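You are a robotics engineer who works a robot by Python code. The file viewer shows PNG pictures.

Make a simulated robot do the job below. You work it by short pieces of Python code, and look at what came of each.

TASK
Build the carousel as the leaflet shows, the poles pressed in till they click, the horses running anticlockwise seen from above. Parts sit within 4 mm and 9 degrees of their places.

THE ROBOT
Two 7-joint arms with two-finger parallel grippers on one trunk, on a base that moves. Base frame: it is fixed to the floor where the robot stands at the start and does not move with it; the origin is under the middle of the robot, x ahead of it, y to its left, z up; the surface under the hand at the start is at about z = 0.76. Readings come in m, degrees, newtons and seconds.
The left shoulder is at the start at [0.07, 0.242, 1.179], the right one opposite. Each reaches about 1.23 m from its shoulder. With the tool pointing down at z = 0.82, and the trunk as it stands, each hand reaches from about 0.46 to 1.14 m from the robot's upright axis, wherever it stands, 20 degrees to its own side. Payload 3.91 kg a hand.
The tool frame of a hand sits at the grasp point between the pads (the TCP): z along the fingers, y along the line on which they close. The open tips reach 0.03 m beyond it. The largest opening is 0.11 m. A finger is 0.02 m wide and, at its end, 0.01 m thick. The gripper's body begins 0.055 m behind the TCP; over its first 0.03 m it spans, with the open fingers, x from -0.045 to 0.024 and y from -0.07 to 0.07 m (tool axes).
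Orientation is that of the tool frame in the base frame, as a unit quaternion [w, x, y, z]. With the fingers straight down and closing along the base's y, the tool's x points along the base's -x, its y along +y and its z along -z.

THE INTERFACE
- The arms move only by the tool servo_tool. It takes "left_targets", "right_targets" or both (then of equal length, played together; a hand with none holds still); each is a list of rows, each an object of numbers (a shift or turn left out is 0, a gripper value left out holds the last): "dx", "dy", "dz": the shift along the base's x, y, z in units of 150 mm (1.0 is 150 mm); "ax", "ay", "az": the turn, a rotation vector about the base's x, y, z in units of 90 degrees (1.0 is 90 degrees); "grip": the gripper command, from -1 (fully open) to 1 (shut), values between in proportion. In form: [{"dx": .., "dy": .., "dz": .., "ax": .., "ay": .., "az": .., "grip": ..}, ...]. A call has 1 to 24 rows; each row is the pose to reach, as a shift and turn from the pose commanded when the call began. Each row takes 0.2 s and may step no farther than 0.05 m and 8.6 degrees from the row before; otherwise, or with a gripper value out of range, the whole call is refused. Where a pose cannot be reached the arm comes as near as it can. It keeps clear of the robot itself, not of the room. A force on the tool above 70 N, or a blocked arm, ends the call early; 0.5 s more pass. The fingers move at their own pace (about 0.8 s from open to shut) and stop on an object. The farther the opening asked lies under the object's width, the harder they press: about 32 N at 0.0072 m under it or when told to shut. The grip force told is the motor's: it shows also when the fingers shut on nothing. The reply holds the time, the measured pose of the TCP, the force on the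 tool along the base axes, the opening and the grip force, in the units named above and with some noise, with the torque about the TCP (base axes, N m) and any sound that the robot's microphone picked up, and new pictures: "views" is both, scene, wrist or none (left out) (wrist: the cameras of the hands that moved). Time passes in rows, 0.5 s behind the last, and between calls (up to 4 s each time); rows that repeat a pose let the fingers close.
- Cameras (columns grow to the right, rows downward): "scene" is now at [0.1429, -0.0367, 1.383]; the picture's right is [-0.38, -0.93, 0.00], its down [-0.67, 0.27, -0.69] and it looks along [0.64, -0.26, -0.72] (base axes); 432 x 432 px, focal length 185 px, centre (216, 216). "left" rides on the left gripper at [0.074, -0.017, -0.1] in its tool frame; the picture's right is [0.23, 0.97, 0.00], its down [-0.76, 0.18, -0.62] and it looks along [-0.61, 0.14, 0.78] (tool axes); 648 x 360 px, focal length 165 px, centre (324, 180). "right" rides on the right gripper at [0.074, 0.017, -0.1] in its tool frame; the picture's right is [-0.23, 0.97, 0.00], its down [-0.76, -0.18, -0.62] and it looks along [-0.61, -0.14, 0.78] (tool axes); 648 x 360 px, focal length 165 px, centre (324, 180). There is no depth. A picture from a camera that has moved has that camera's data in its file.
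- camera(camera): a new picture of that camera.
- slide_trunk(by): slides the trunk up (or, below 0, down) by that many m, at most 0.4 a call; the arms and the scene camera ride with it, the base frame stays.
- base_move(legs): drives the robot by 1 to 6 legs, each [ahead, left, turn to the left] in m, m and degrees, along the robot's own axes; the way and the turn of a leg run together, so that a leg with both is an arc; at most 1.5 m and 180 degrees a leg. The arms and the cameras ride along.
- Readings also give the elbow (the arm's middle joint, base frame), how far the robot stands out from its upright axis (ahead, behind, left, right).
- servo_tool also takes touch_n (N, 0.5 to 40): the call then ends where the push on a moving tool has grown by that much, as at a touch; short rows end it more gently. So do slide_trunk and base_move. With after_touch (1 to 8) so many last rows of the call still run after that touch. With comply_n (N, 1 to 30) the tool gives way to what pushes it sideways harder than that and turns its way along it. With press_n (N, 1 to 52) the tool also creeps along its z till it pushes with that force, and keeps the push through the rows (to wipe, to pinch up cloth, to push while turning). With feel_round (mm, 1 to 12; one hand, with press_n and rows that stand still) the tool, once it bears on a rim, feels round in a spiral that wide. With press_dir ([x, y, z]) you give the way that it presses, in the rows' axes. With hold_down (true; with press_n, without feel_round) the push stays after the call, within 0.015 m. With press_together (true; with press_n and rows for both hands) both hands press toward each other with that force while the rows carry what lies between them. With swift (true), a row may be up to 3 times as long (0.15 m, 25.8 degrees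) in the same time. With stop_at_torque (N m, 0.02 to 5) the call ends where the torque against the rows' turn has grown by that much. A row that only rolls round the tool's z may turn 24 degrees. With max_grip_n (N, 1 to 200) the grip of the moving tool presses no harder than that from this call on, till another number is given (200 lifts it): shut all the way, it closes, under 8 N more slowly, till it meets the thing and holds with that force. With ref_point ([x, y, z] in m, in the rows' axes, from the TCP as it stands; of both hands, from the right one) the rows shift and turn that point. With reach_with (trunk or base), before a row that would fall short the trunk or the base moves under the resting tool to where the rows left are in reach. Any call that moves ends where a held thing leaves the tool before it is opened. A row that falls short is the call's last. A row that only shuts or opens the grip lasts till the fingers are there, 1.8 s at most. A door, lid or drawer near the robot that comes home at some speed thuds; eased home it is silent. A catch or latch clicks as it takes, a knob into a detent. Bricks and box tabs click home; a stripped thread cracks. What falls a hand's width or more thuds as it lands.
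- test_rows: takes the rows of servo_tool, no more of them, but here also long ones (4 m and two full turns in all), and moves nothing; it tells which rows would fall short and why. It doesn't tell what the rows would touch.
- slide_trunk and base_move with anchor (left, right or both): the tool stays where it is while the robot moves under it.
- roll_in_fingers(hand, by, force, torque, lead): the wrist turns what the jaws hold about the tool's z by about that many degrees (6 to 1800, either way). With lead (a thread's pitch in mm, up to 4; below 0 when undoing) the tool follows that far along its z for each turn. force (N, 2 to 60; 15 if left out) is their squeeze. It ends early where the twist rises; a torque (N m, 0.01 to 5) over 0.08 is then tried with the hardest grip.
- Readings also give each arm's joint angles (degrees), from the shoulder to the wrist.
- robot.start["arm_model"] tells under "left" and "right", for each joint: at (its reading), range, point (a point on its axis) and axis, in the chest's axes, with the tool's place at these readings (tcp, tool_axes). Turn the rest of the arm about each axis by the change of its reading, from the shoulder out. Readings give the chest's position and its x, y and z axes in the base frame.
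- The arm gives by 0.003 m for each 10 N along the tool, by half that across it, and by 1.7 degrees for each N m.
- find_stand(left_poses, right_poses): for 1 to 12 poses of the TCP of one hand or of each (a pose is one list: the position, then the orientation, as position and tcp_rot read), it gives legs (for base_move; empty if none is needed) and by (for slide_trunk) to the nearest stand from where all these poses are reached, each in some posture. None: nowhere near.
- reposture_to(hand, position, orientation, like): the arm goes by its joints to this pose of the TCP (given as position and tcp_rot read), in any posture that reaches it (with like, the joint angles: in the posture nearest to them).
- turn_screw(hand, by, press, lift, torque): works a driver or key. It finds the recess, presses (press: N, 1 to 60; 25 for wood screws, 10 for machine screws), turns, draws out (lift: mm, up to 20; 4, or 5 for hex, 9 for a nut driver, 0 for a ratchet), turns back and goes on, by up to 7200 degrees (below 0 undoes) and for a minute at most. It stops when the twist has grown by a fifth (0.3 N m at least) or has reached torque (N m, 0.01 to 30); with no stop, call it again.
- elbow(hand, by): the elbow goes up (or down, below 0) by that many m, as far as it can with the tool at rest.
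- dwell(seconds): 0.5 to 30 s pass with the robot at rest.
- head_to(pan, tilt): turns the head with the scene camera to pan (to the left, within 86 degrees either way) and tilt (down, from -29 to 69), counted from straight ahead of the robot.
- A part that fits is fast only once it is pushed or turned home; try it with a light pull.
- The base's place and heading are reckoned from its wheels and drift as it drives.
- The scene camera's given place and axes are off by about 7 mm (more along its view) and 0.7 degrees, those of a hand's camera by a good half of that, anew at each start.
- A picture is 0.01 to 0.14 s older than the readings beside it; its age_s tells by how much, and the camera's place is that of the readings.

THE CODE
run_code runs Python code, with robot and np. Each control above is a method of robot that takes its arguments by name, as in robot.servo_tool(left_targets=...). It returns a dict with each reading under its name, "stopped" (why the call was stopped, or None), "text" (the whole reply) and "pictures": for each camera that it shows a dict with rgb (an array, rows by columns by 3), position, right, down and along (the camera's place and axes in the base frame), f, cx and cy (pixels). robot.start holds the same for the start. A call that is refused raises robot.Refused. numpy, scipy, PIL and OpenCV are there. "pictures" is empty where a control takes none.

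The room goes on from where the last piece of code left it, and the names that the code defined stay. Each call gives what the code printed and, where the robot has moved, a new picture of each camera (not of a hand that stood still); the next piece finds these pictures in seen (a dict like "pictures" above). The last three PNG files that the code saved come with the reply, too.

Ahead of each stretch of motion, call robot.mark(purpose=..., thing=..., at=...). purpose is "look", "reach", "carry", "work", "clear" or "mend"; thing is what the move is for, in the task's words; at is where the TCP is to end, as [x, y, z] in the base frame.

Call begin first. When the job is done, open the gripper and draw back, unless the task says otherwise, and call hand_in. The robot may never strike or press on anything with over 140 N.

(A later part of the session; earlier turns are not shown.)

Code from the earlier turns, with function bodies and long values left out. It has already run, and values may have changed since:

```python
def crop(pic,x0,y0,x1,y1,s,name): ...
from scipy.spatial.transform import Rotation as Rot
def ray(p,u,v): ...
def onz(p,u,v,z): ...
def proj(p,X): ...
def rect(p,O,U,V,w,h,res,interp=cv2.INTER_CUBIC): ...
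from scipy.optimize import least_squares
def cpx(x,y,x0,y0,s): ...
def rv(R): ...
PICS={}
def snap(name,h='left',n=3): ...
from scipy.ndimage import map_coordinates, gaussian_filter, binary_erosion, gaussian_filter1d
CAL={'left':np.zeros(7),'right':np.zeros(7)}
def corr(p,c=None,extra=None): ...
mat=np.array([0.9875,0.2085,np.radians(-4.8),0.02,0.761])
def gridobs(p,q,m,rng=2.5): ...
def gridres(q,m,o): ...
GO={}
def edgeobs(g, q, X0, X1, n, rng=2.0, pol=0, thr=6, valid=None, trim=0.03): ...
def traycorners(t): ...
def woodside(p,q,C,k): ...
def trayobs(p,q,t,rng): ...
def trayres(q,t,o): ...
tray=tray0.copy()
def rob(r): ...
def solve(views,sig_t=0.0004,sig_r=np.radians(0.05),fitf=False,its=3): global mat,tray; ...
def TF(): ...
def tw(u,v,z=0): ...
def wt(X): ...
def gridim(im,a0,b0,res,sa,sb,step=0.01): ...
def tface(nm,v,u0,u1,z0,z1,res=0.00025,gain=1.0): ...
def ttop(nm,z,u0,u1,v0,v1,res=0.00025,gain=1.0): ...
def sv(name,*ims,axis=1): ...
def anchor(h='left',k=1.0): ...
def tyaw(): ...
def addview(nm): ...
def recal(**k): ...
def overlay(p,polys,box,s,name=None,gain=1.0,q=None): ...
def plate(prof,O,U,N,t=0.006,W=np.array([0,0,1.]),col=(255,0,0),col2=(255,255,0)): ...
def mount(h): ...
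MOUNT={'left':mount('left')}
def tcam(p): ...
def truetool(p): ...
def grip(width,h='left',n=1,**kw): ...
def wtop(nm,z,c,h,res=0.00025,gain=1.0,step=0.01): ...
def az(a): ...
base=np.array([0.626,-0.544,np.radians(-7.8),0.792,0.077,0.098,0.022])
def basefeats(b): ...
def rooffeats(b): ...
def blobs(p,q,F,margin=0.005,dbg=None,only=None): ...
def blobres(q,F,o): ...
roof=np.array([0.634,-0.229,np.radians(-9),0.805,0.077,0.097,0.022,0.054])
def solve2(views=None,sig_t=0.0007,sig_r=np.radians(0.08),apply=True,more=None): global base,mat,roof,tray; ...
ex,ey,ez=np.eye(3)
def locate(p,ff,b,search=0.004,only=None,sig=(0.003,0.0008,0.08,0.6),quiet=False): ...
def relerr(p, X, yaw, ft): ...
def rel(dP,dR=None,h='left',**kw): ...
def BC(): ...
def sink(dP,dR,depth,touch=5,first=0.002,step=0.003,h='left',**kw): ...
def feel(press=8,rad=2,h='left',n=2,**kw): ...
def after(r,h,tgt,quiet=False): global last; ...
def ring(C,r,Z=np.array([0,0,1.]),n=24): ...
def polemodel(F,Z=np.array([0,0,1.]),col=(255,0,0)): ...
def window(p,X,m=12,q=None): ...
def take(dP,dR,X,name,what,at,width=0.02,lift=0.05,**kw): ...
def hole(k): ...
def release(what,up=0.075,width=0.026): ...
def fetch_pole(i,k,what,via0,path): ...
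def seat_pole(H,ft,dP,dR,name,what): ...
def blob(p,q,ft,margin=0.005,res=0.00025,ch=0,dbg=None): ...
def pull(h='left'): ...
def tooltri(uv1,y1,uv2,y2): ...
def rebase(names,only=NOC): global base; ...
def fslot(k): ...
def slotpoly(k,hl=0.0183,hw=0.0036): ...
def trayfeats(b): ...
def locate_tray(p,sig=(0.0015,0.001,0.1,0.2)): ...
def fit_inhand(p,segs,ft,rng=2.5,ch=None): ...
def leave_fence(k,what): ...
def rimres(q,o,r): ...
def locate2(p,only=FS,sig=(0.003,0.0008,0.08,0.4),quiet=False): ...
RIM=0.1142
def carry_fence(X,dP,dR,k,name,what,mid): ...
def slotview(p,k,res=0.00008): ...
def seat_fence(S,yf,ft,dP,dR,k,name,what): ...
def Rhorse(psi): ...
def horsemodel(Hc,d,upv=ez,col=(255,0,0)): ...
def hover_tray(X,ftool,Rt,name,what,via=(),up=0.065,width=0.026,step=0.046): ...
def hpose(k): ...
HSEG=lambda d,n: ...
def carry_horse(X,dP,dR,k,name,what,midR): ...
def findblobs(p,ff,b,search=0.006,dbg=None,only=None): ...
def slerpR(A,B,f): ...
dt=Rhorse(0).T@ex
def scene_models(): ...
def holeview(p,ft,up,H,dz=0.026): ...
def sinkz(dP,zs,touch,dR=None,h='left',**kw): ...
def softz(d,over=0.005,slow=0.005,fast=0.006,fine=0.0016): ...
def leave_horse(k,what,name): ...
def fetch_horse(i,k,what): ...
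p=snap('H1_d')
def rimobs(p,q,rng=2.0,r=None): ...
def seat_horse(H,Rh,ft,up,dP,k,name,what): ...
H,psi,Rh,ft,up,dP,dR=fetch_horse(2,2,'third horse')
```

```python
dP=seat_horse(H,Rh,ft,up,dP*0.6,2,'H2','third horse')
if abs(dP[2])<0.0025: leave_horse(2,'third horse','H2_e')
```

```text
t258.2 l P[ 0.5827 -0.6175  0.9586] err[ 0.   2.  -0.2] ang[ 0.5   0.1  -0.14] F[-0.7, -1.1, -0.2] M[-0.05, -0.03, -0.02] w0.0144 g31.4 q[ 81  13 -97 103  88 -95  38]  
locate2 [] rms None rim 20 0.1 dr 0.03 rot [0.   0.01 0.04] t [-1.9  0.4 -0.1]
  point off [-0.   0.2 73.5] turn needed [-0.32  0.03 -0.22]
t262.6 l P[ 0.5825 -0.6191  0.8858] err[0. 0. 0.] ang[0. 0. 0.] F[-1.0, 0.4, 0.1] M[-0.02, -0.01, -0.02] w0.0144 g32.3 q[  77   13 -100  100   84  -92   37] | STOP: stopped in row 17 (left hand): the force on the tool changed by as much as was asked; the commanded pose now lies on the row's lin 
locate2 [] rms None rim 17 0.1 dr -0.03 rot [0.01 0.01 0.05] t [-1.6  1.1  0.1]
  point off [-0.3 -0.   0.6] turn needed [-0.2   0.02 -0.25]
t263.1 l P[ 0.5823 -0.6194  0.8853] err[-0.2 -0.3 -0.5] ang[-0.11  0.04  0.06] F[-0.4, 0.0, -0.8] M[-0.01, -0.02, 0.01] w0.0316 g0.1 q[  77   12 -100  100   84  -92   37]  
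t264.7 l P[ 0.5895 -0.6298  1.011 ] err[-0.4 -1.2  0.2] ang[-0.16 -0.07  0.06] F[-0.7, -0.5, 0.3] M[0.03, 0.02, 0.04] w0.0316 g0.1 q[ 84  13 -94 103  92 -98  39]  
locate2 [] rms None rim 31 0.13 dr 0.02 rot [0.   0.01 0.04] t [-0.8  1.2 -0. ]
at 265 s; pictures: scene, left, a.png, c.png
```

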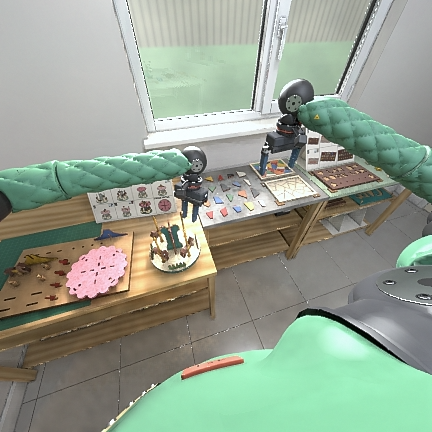

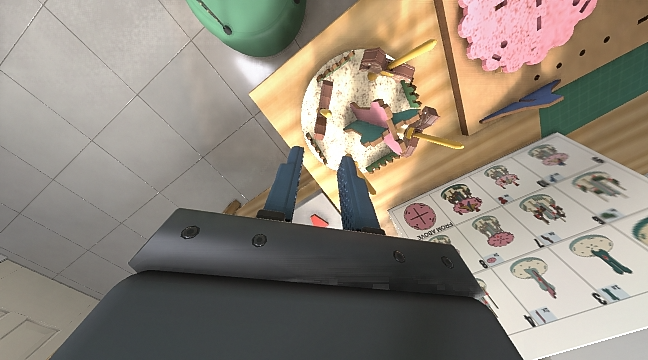

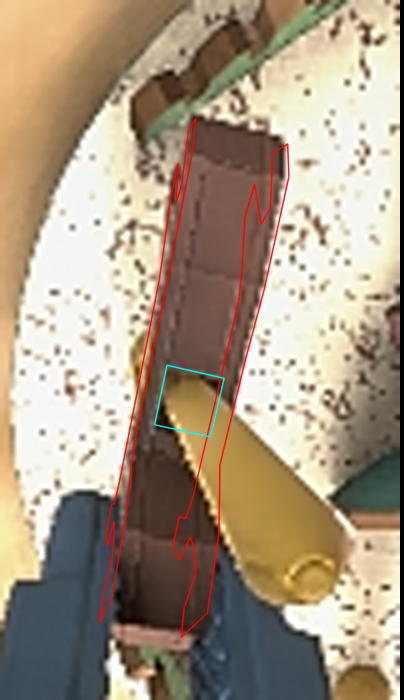

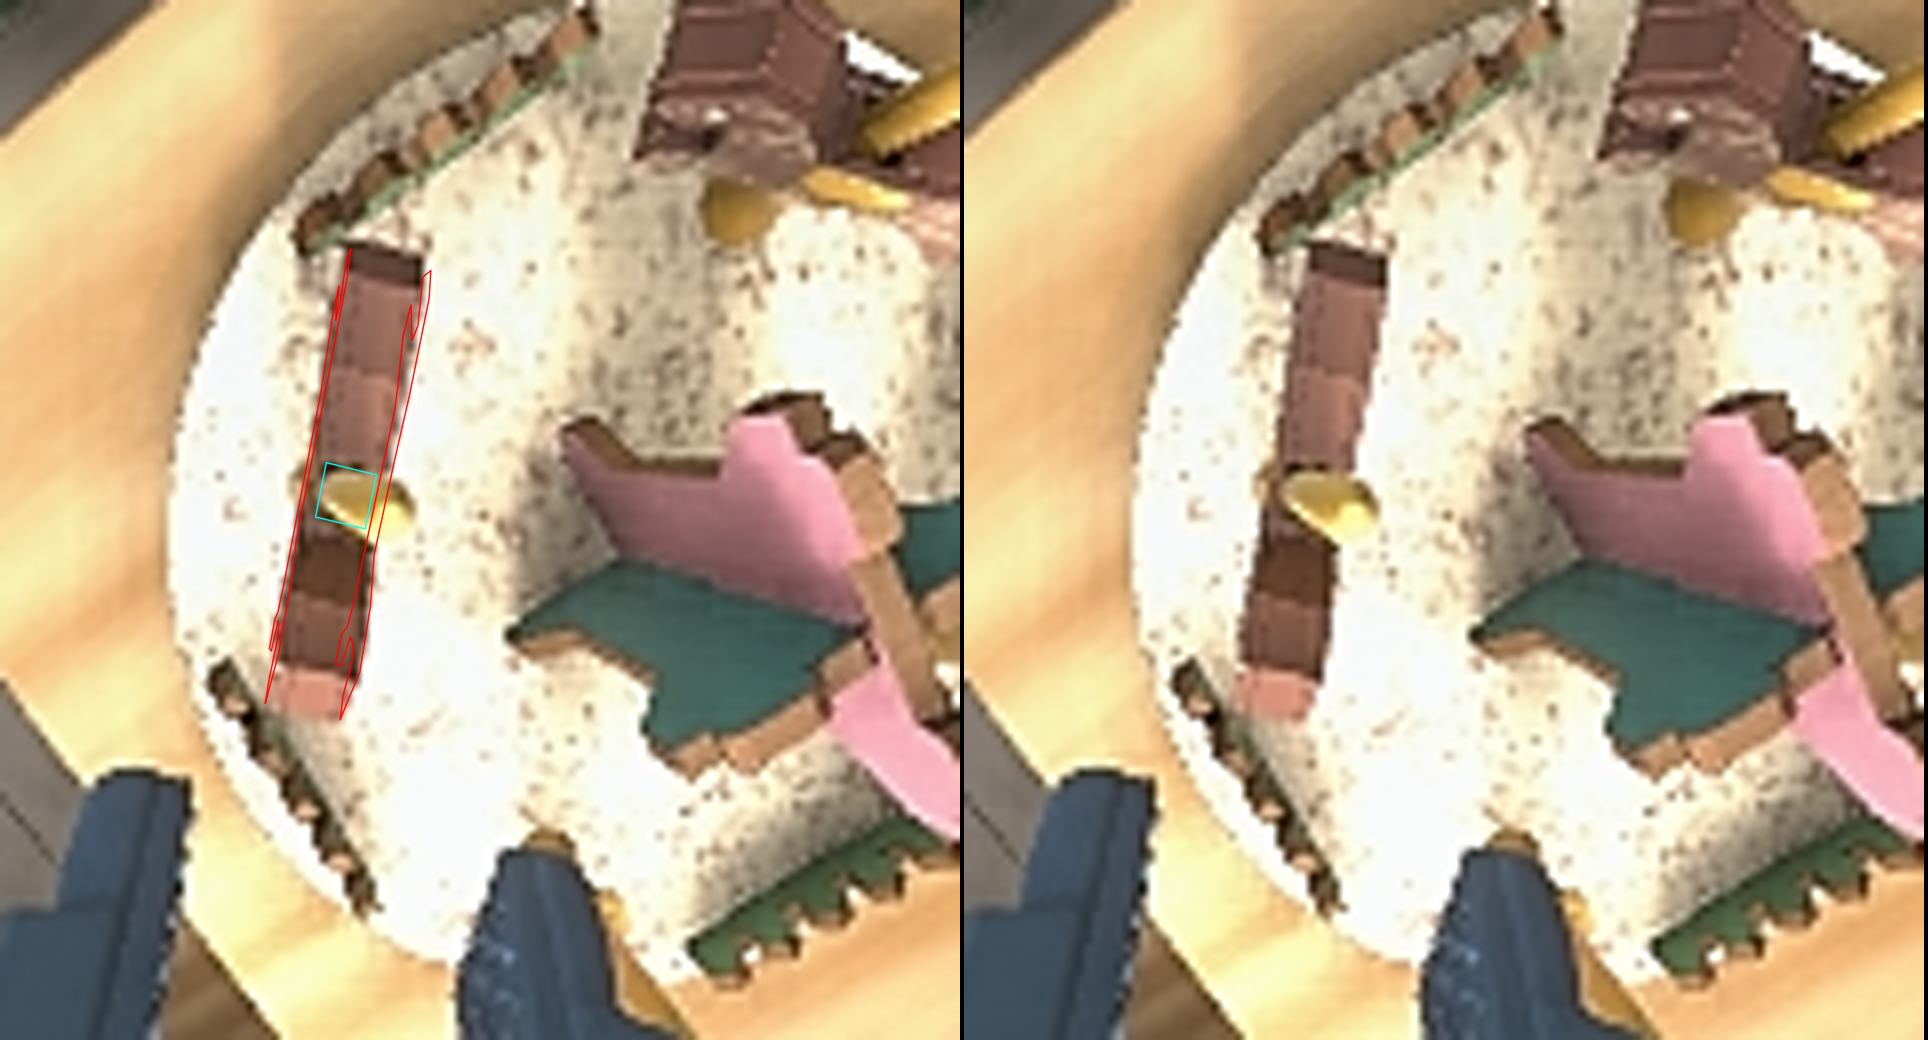

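```python
H,psi,Rh,ft,up,dP,dR=fetch_horse(3,3,'fourth horse')
```

```text
t269.2 l P[0.7429 0.0378 0.9044] err[ 2.9  0.4 -1.1] ang[-0.41 -0.01  0.17] F[-0.3, -0.1, 0.1] M[0.02, 0.02, -0.03] w0.0316 g0.1 q[  84   63 -104   96   71  -78  -62]  
locate_tray 256 52 0 0 rms 0.72 rot [ 0.07 -0.02 -0.03] t [0.4 1.3 0.4]
  point off [ 2.   0.8 54.9] turn needed [ 0.26 -0.03 -0.17]
t270.6 l P[0.7394 0.0373 0.8495] err[ 1.5  0.7 -0.9] ang[-0.67  0.02  0.34] F[-0.3, -0.7, -0.3] M[-0.02, 0.03, 0.01] w0.0290 g0.1 q[  80   62 -105   94   69  -73  -61]  
t271.4 l P[0.7391 0.0369 0.8497] err[ 1.2  0.3 -0.7] ang[-0.25  0.1   0.11] F[-0.1, -0.5, 1.3] M[0.04, -0.06, -0.04] w0.0148 g32.1 q[  80   62 -105   94   69  -73  -61]  
locate_tray 182 49 0 0 rms 0.86 rot [ 0.08 -0.08 -0.04] t [-0.6  2.8 -0.2]
seated foot in tool [0.0245 0.0006 0.031 ] U [-0.9657  0.0013 -0.2597] up [ 0.2597 -0.0013 -0.9657]
t277.0 l P[ 0.6964 -0.5857  1.0328] err[-0.1  0.2  1.3] ang[ 0.26 -0.21 -0.01] F[-0.3, 0.2, 0.2] M[-0.01, -0.04, 0.04] w0.0148 g31.7 q[ 85  22 -91  96  98 -82 111]  
locate2 [] rms None rim 30 0.14 dr 0.04 rot [-0.01 -0.    0.04] t [-0.6 -1.7 -0.1]
  point off [-1.  -0.4 28.9] turn needed [-0.23  0.08 -0.  ]
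t278.0 l P[ 0.6974 -0.5852  1.0035] err[-0.2  0.3  1. ] ang[ 0.48 -0.29  0.  ] F[0.6, 0.3, 0.1] M[-0.02, 0.0, 0.0] w0.0148 g31.8 q[ 83  22 -92  95  97 -80 110]  
locate2 [] rms None rim 28 0.11 dr 0.12 rot [-0.01 -0.    0.05] t [-0.8 -1.9 -0.3]
  point off [0.9 0.2 0. ] turn needed [-0.22  0.08  0.01]
at 278 s; pictures: scene, left, c.png, a.png
```

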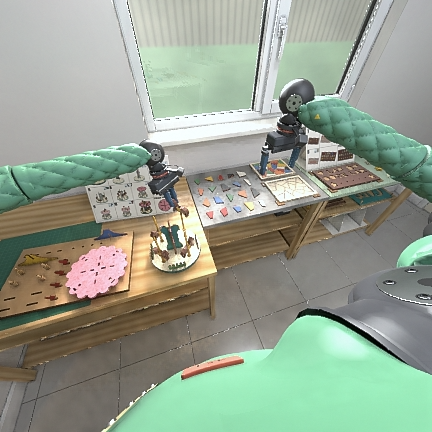

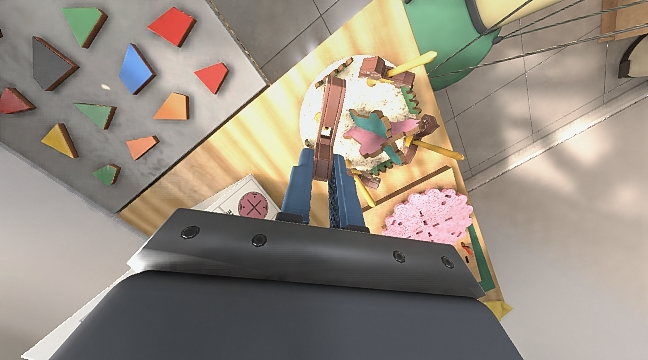

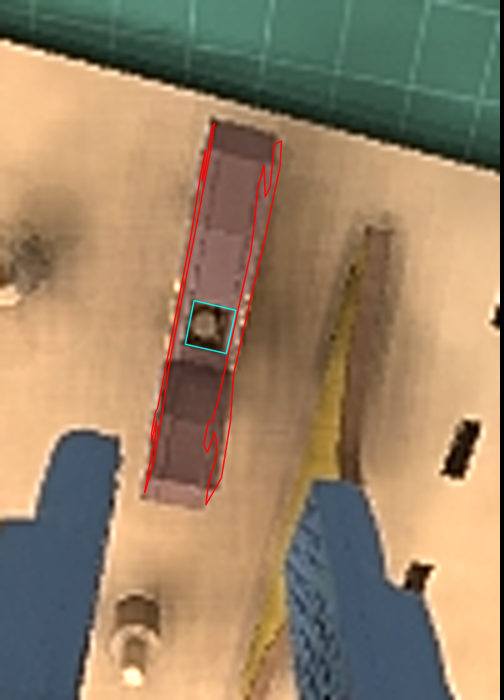

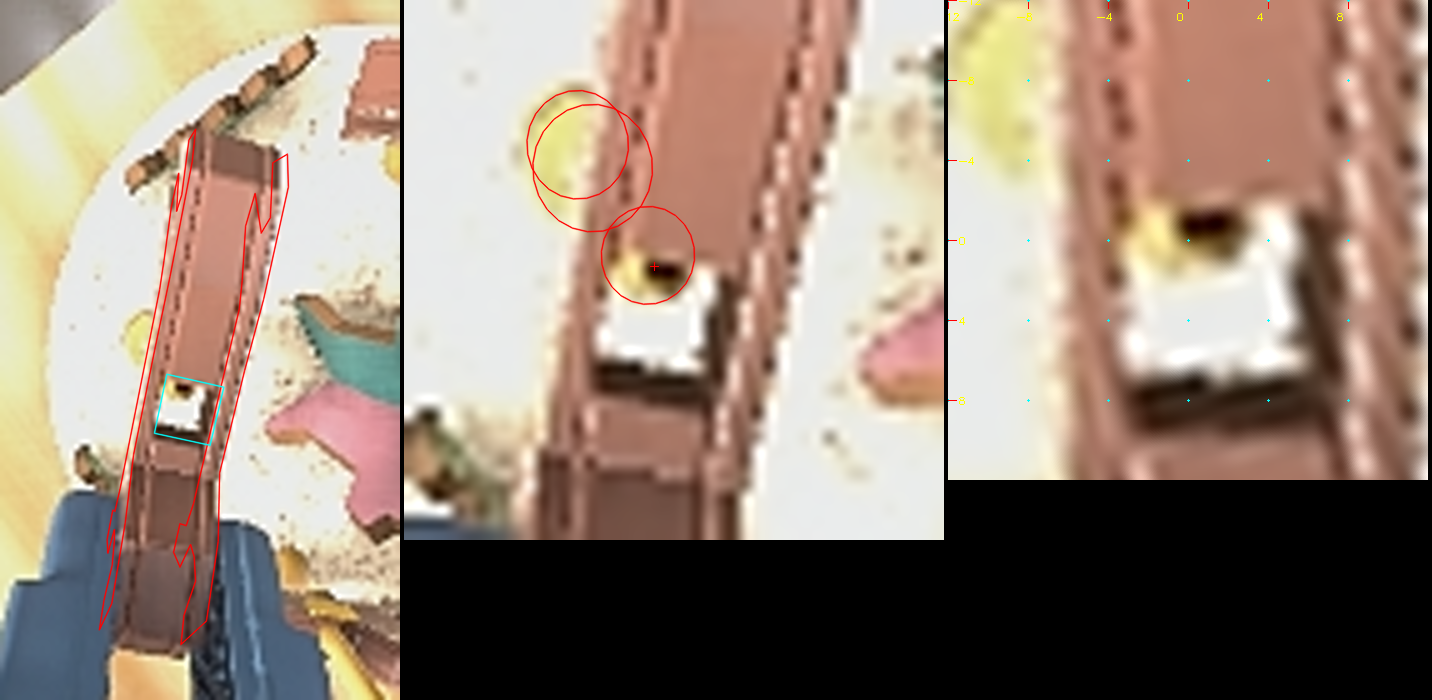

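```python
d=az(np.radians(psi)); H2=H-0.0004*d+0.0005*np.cross(ez,d)
dP,dR=relerr(PICS['H3_b'],H2+[0,0,0.194],Rh,ft)
dP=seat_horse(H2,Rh,ft,up,dP,3,'H3','fourth horse')
if abs(dP[2])<0.0025: leave_horse(3,'fourth horse','H3_e')
```

```text
point off [1.5 0.1 0. ] turn needed [-0.22  0.08  0.01]
t280.5 l P[ 0.6972 -0.5859  0.9586] err[ 1.1 -0.4  1.1] ang[ 0.48 -0.29  0.  ] F[0.4, -0.8, -0.6] M[-0.03, -0.02, 0.0] w0.0148 g31.9 q[ 80  21 -94  94  94 -78 110]  
locate2 [] rms None rim 25 0.09 dr 0.03 rot [-0.01 -0.    0.03] t [-0.1 -2.3 -0.1]
  point off [-0.3  0.2 73.6] turn needed [-0.25  0.14  0.02]
t284.5 l P[ 0.6955 -0.5863  0.8859] err[0. 0. 0.] ang[0. 0. 0.] F[-0.4, -0.1, 0.3] M[-0.01, -0.02, -0.02] w0.0148 g31.9 q[ 77  20 -96  92  91 -74 108] | STOP: stopped in row 16 (left hand): the force on the tool changed by as much as was asked; the commanded pose now lies on the row's lin 
locate2 [] rms None rim 28 0.08 dr -0.18 rot [ 0.01 -0.01  0.07] t [-1.3 -2.4  0.6]
  point off [-0.8 -0.7  1.3] turn needed [-0.22 -0.01 -0.04]
t285.0 l P[ 0.6955 -0.586   0.8855] err[ 0.   0.3 -0.4] ang[-0.38  0.37 -0.06] F[-0.2, 0.0, 0.2] M[0.0, 0.02, 0.01] w0.0319 g0.1 q[ 77  20 -96  92  91 -74 108]  
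t286.4 l P[ 0.706  -0.5796  1.012 ] err[ 1.  -0.7  1.1] ang[-0.34  0.24 -0.09] F[-1.3, -0.8, -0.1] M[0.04, -0.02, 0.05] w0.0319 g0.1 q[ 83  22 -91  95  97 -81 109]  
locate2 [] rms None rim 33 0.13 dr -0.03 rot [-0.    0.    0.03] t [-0.6 -0.9  0.1]
at 286 s; pictures: scene, left, a.png, c.png
```

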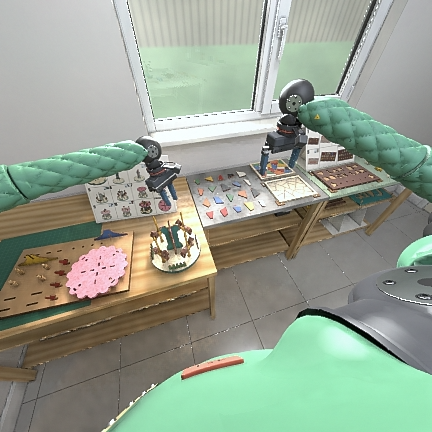

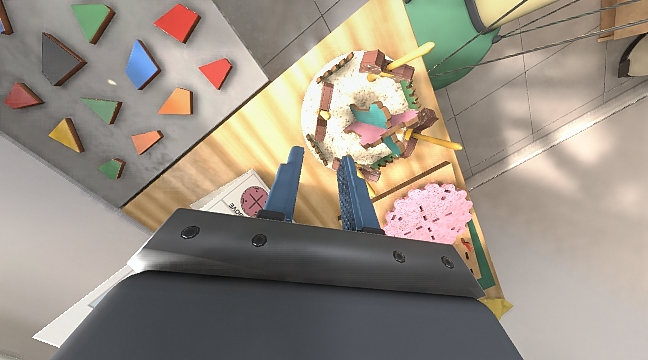

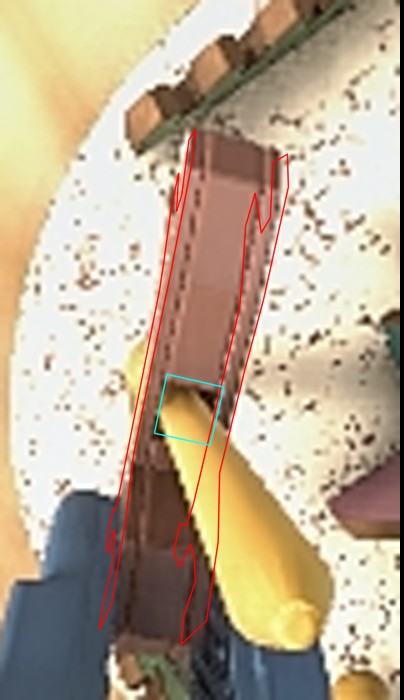

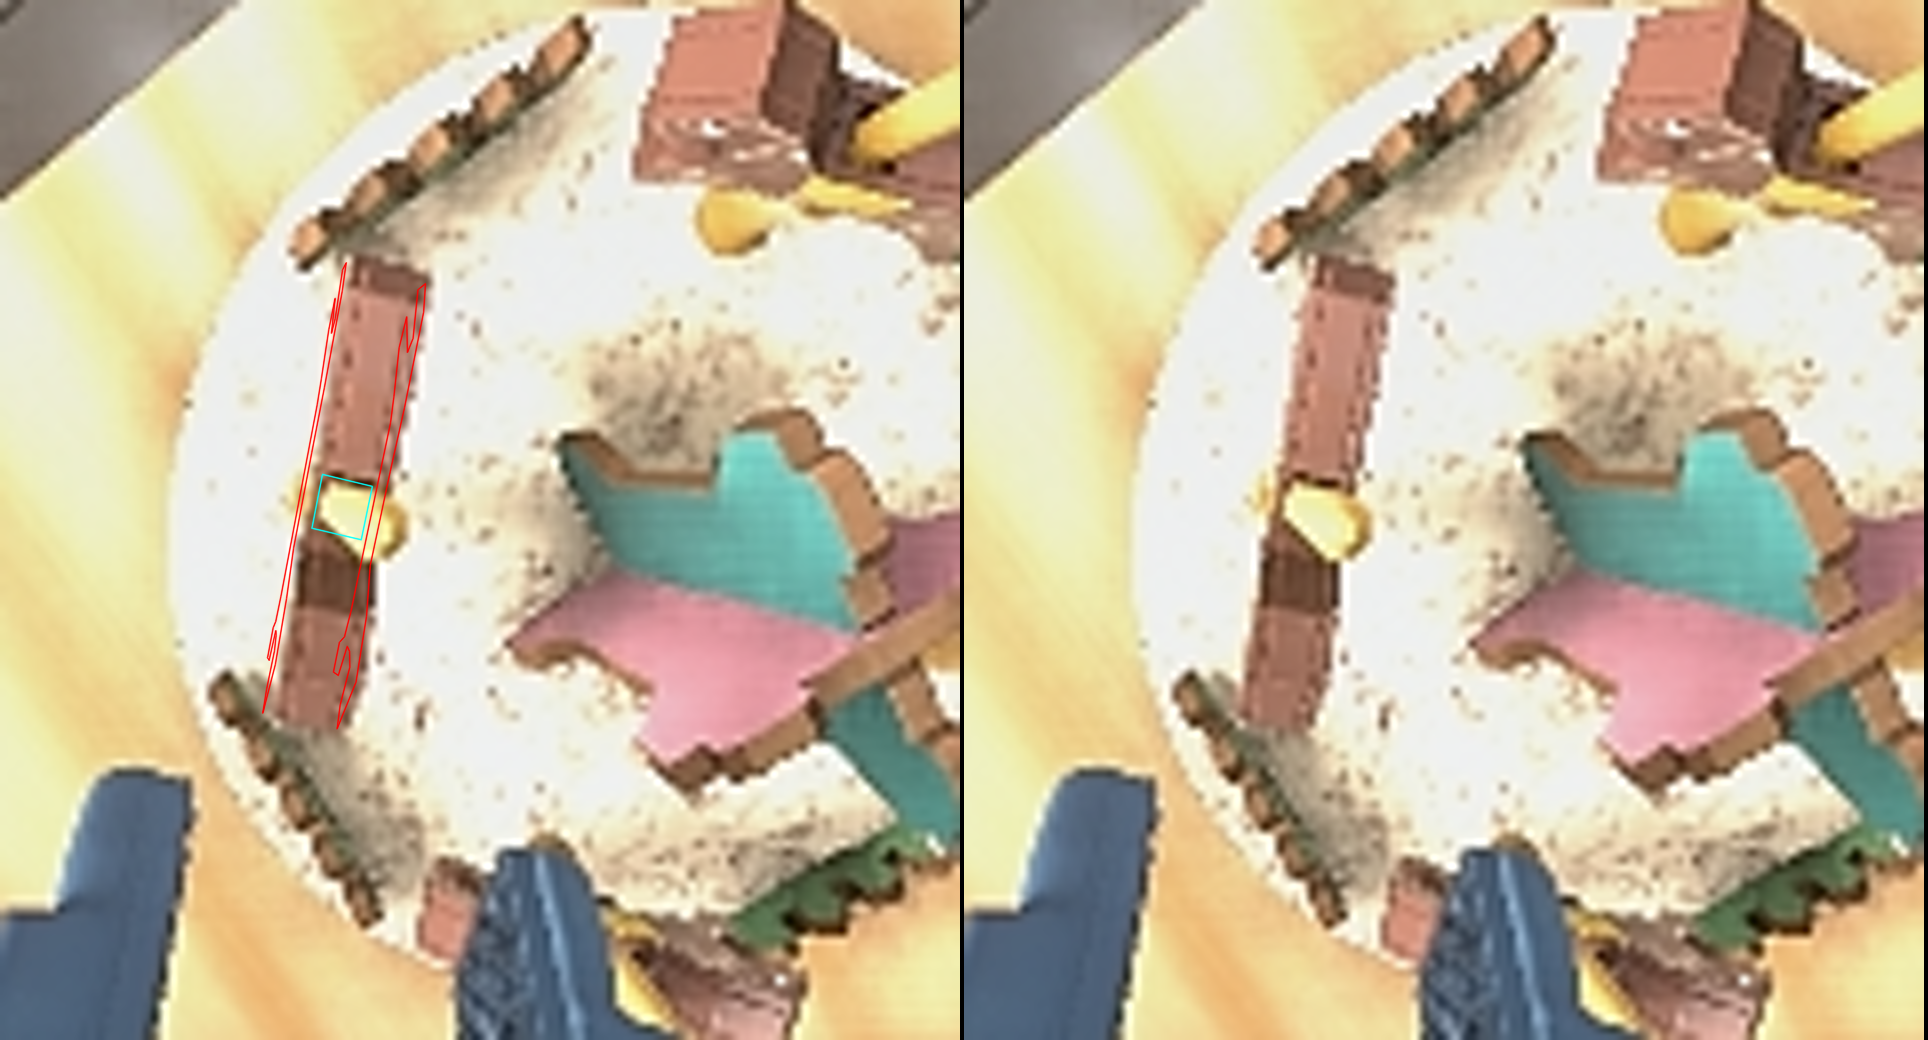

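```python
print(wt([roof[0],roof[1],roof[3]]),roof,tray)
crop(PICS['F3_d'],0,0,260,260,5,'a.png')
sv('b.png',overlay(PICS['F1_h'],[],(280,0,440,60),8,gain=1.0),overlay(PICS['F0_h'],[],(250,170,410,240),8),axis=0)
sv('c.png',ttop('A2b',0.0208,0.23,0.49,0.07,0.33,0.0003),ttop('D1',0.0208,0.23,0.49,0.07,0.33,0.0003))
```

```text
[0.35948016 0.19448012 0.02081341] [ 0.63158673 -0.22641497 -0.15940094  0.80529385  0.07778224  0.09682859
  0.02205672  0.05468174] [ 0.88090866  0.09744778 -0.16016708  0.47799999  0.29938046  0.78448043]
at 286 s; pictures: a.png, b.png, c.png
```

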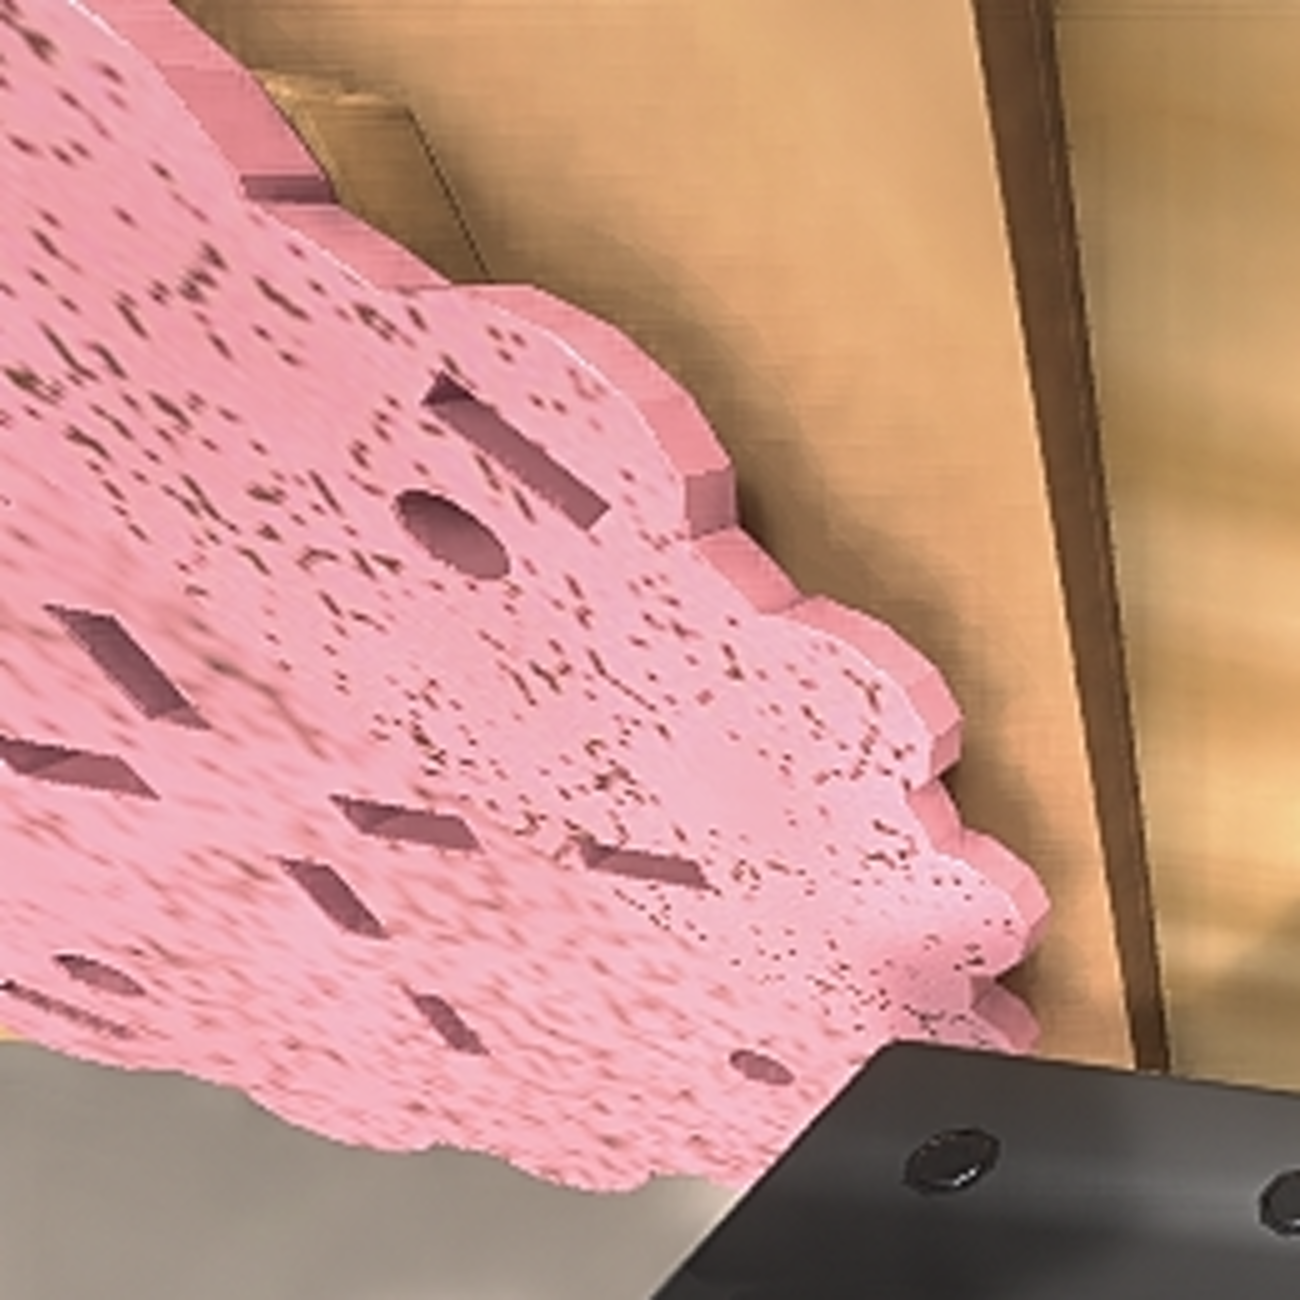

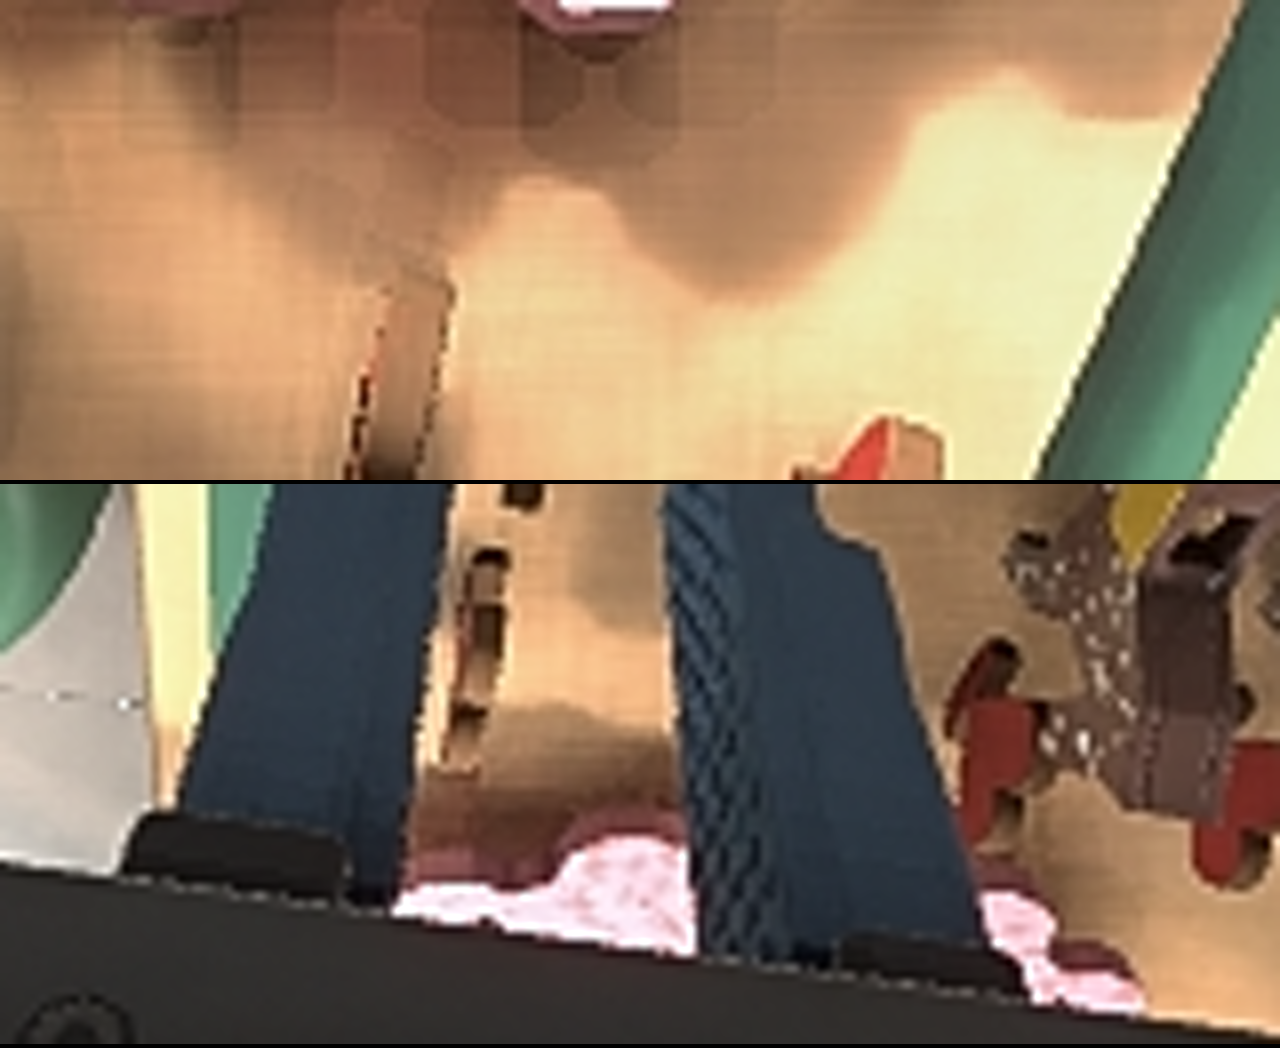

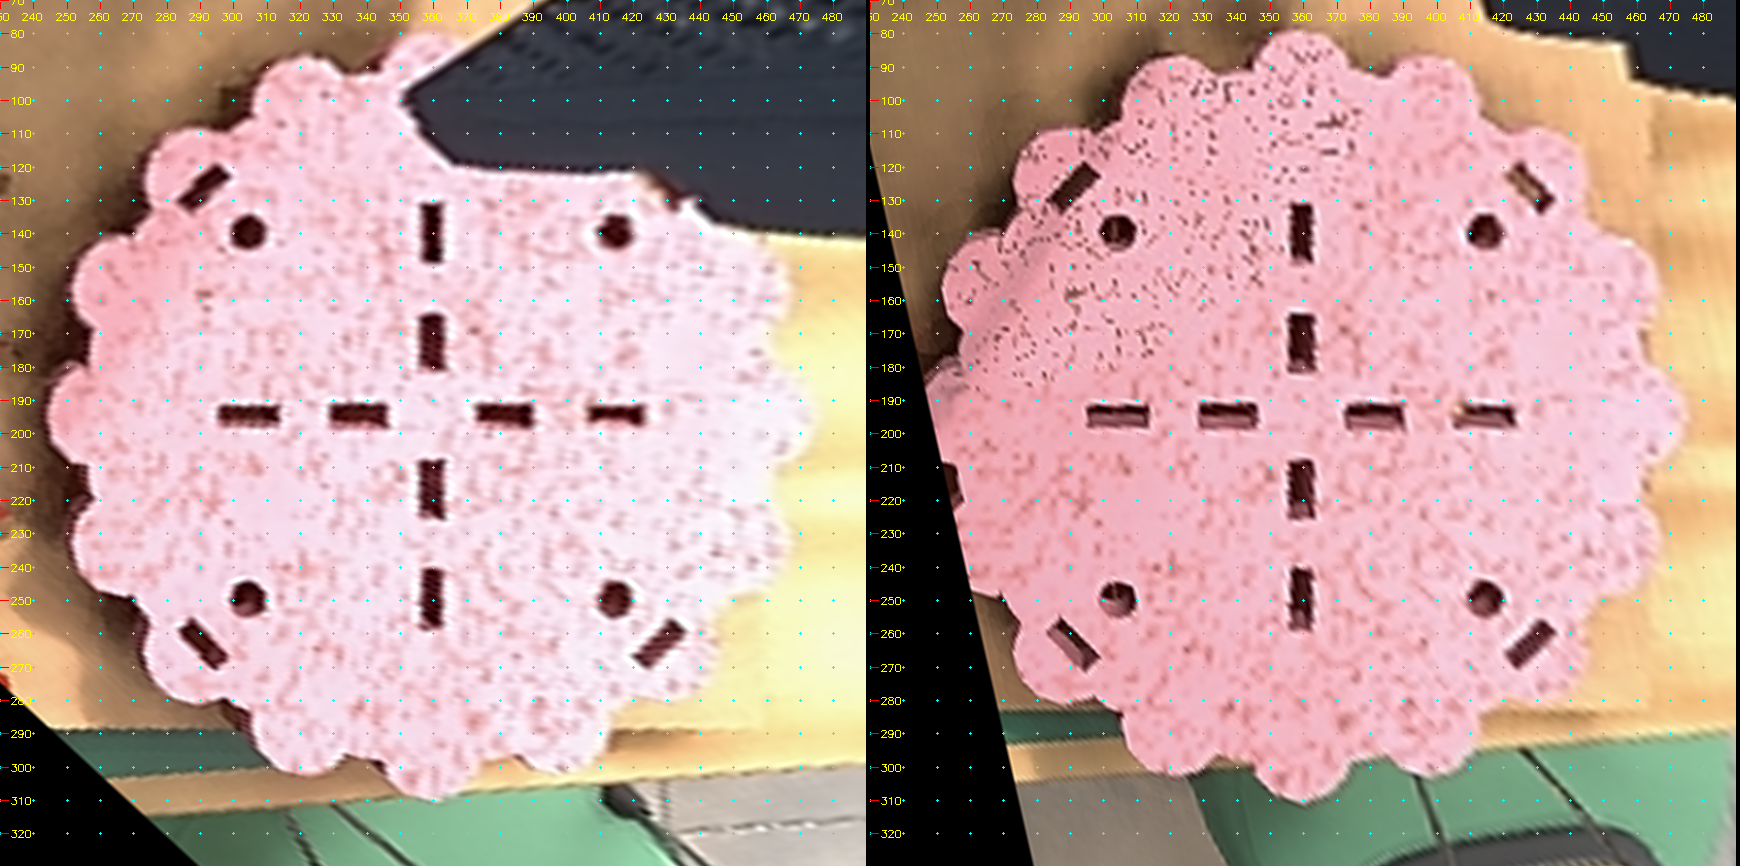

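```python
p=PICS['F3_d']; p['extra']=np.zeros(6); o=findblobs(p,rooffeats,roof,0.004); print(o[:,0])
q=corr(p)
def vert(q,a,b,z):
    A=onz(q,*a,z); d=ray(q,*b); s=((A-q['position'])[:2]@d[:2])/(d[:2]@d[:2]); B=q['position']+s*d; return wt(A).round(4),wt(B).round(4)
for a,b in [((685,478),(730,467)),((690,541),(737,527)),((243,178),(325,177)),((932,738),(962,720))]:
    print(vert(q,cpx(*a,0,0,5),cpx(*b,0,0,5),roof[3]))
print('rail foot',[wt(onz(q,*cpx(*a,0,0,5),tray[5])).round(4) for a in [(410,110),(490,275)]],'tray edge',[wt(onz(q,*cpx(*a,0,0,5),tray[5])).round(4) for a in [(975,10),(1135,1065)]])
sv('a.png',ttop('D1',-0.0177,0.2,0.55,0.26,0.40,0.00025),ttop('A2b',-0.0177,0.2,0.55,0.26,0.40,0.00025),axis=0)
# finger profile: the open left finger seen from the camera, on the plane x = 0.009 of the tool
c=tcam(PICS['E1'])
def fview(n):
    c=tcam(PICS[n]); im=rect(c,[0.009,-0.045,0.045],ey,-ez,0.09,0.11,0.00015); return gridim(im,-0.045,0.045,0.00015,1,-1,0.005)
sv('b.png',fview('C8'),fview('H3_e'))
```

```text
[ 2.  4.  8. 10. 11. 12. 13. 14. 15.]
(array([0.4483, 0.125 , 0.0208]), array([0.4483, 0.1251, 0.014 ]))
(array([0.4457, 0.1335, 0.0208]), array([0.4458, 0.1336, 0.0135]))
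(array([0.416 , 0.1041, 0.0208]), array([0.4159, 0.1037, 0.0135]))
(array([0.4694, 0.157 , 0.0208]), array([0.4697, 0.1573, 0.0139]))
rail foot [array([0.4144, 0.0972, 0.    ]), array([0.4147, 0.1133, 0.    ])] tray edge [array([0.4806, 0.0711, 0.    ]), array([0.4808, 0.2582, 0.    ])]
at 286 s; pictures: a.png, b.png
```

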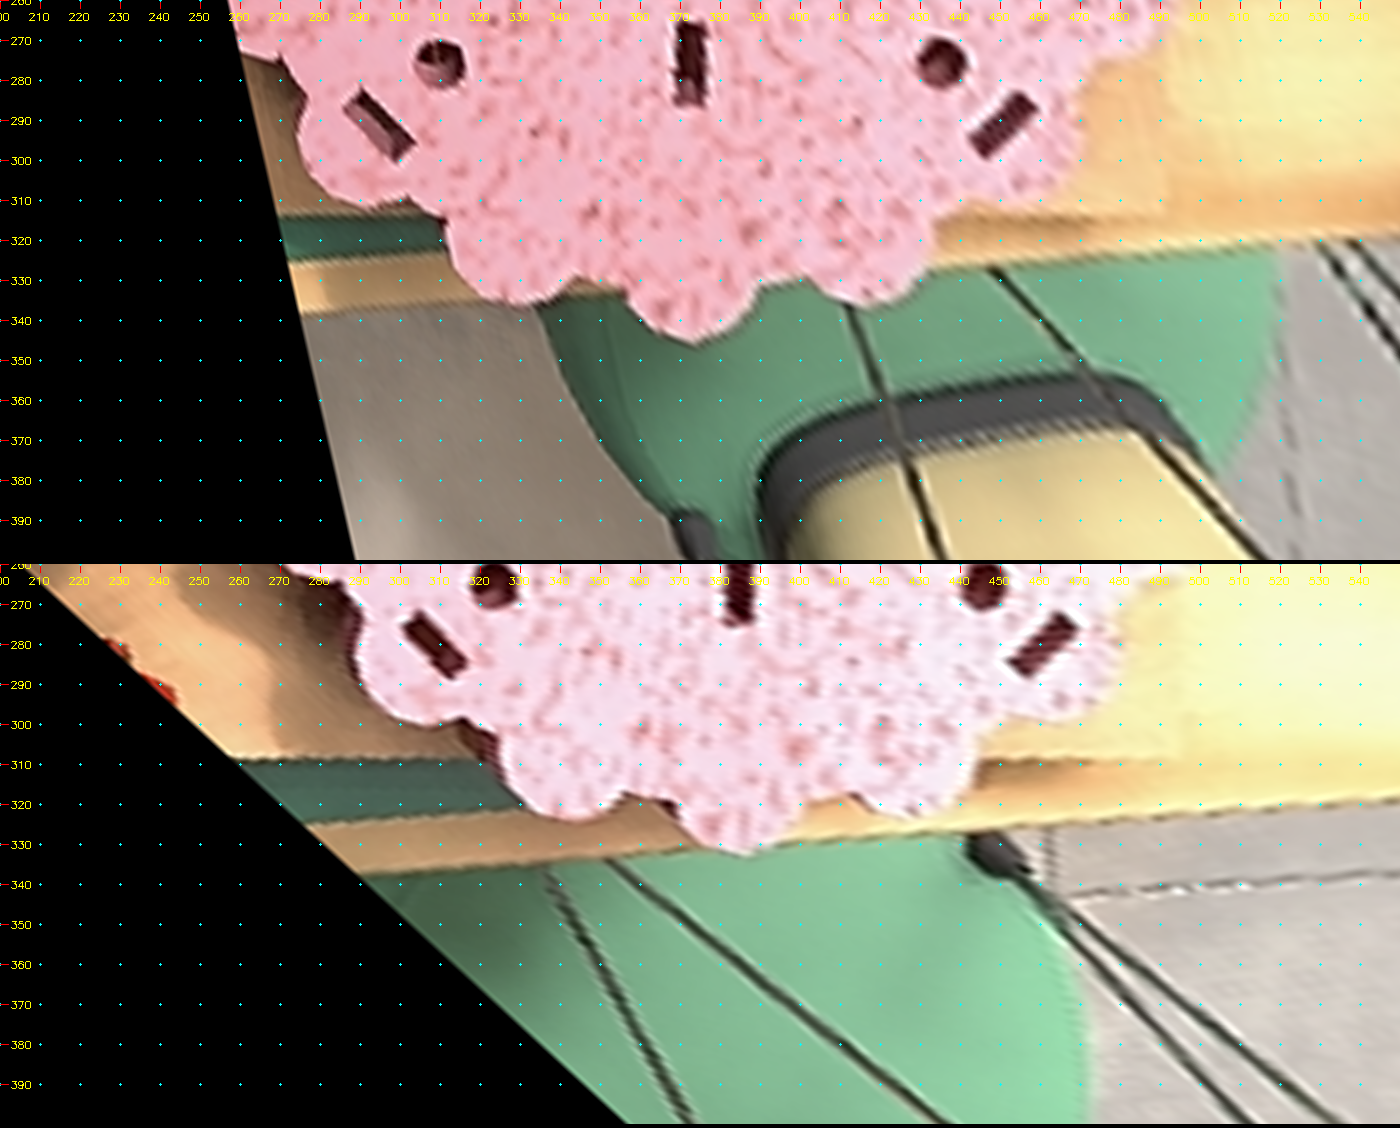

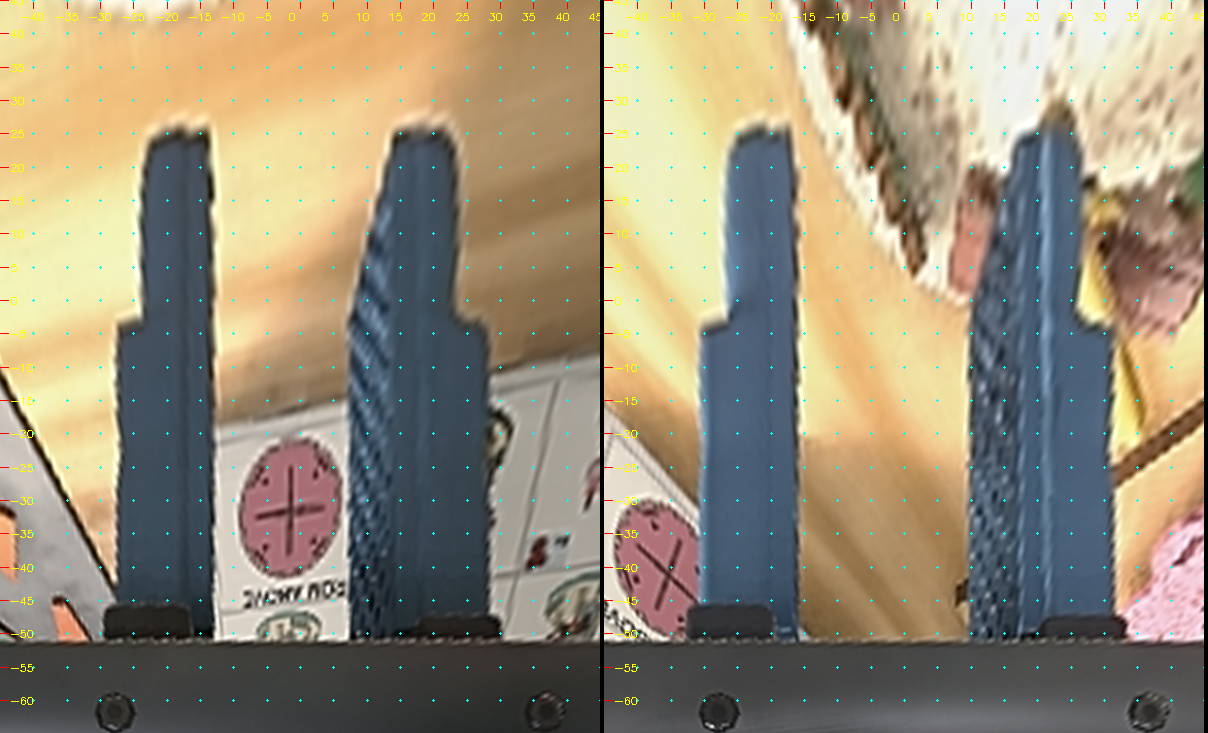

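```python
import copy
SAVE=dict(cal=CAL['left'].copy(),mat=mat.copy(),tray=tray.copy(),base=base.copy(),roof=roof.copy(),ex={k:v.get('extra') for k,v in PICS.items()})
more=['C1','C3','D1','P1_h','P2_h','P3_h','F0_h','F1_h','F2_h','F3_h','H0_h','H1_h','H2_h','H3_h','H0_g','H2_g','H3_g']
GM={v:GO[v] for v in ['L1','A1','A2b','A3','A4','A6']}
for v in more: GM[v]=gridobs(PICS[v],corr(PICS[v]),mat,1.5)
# linearise: for each view the free pose correction on the mat and its information
def viewfit(v):
    p=PICS[v]; s=least_squares(lambda x:rob(gridres(corr(p,None,x),mat,GM[v])/0.25),p['extra'],x_scale=0.001); return s.x,s.jac.T@s.jac
VF={v:viewfit(v) for v in GM}
def fitcal(views,sig_t=0.0008,sig_r=np.radians(0.08)):
    Sg=np.diag(np.r_[[sig_r]*3,[sig_t]*3]**2); Ws={v:np.linalg.cholesky(np.linalg.inv(np.linalg.inv(VF[v][1])+Sg)).T for v in views}
    tgt={v:corr(PICS[v],None,VF[v][0]) for v in views}; c0=np.array([0.75,0.0,mat[4]])
    def f(x,raw=False):
        c=np.r_[x[:6],0]; Rw=Rot.from_rotvec([0,0,x[9]]).as_matrix(); out=[]
        for v in views:
            q=corr(PICS[v],c,np.zeros(6)); t=tgt[v]; Pt=c0+Rw@(t['position']-c0)*(1+x[10])+x[6:9]; Rt=Rw@np.c_[t['right'],t['down'],t['along']]
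            e=np.r_[rv(Rt@np.c_[q['right'],q['down'],q['along']].T),Pt-q['position']]; out.append(e if raw else Ws[v]@e)
        return np.array(out) if raw else np.r_[np.concatenate(out),x[:3]/np.radians(0.4),x[3:6]/0.004,x[10]/0.002]
    s=least_squares(f,np.r_[CAL['left'][:6],np.zeros(5)],x_scale=0.001); sd=np.sqrt(np.diag(np.linalg.inv(s.jac.T@s.jac)))
    print('cal',np.degrees(s.x[:3]).round(3),(s.x[3:6]*1000).round(2),'world',(s.x[6:9]*1000).round(2),'+-',(sd[6:9]*1000).round(2),'yaw',np.degrees(s.x[9]).round(3),'scale',s.x[10].round(4),'chi2',(2*s.cost).round(1),len(s.fun))
    print('   camera in tool moves by',(MOUNT['left'][1]@(s.x[3:6]-CAL['left'][3:6])*1000).round(2))
    return s.x,f(s.x,True)
x,E=fitcal(list(GM))
for v,e in zip(GM,E): print(v,len(GM[v]),np.degrees(e[:3]).round(2),(e[3:]*1000).round(1))
```

```text
cal [0.033 0.217 0.152] [ 2.23 -4.92  3.85] world [-0.27 -0.15 -6.61] +- [0.35 0.35 1.48] yaw 0.109 scale 0.0005 chi2 121.2 145
   camera in tool moves by [ 0.16 -0.37  6.34]
L1 221 [-0.38  0.06 -0.11] [0.1 0.7 4.9]
A1 220 [-0.24 -0.25 -0.07] [-1.9  1.3  2. ]
A2b 177 [-0.12 -1.   -0.06] [-4.6  2.2 -3.3]
A3 198 [-0.04 -0.02 -0.07] [0.7 0.4 0.3]
A4 152 [-0.07  0.15  0.07] [-1.1 -0.3 -0.8]
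A6 184 [-0.01 -0.03  0.05] [-0.7 -0.7 -0.4]
C1 119 [-0.21  0.03  0.01] [0.7 1.6 0.6]
C3 123 [-0.01  0.03  0.03] [ 0.3  0.1 -0.3]
D1 53 [-0.29  0.21 -0.17] [0.  1.6 0.6]
P1_h 72 [ 0.25  0.28 -0.01] [ 1.  -0.3  0.7]
P2_h 90 [-0.11  0.17  0.01] [ 0.9  0.4 -0.1]
P3_h 109 [0.09 0.2  0.01] [1.4 0.2 0.6]
F0_h 91 [ 0.07 -0.29 -0.04] [-1.6 -0.7 -0.5]
F1_h 121 [-0.2  -0.28 -0.13] [-0.9  0.7 -0.2]
F2_h 255 [-0.01  0.02 -0.07] [ 0.9 -0.5 -1.2]
F3_h 254 [ 0.   -0.06  0.06] [ 0.3 -0.8 -0.2]
H0_h 154 [-0.11 -0.18 -0.11] [-0.9  1.2 -0.4]
H1_h 150 [-0.09 -0.04  0.12] [0.9 0.5 0.8]
H2_h 278 [ 0.03  0.04 -0.05] [ 0.1 -0.8  0.1]
H3_h 256 [ 0.02  0.05 -0.04] [ 0.1 -0.5  0.2]
H0_g 113 [ 0.16 -0.18  0.14] [-0.7 -1.3 -0.5]
H2_g 199 [ 0.05  0.04 -0.01] [ 0.7  0.9 -0.6]
H3_g 182 [ 0.09  0.01 -0.01] [-0.9  0.7 -0.3]
at 286 s; pictures: none, as the robot has not moved
```

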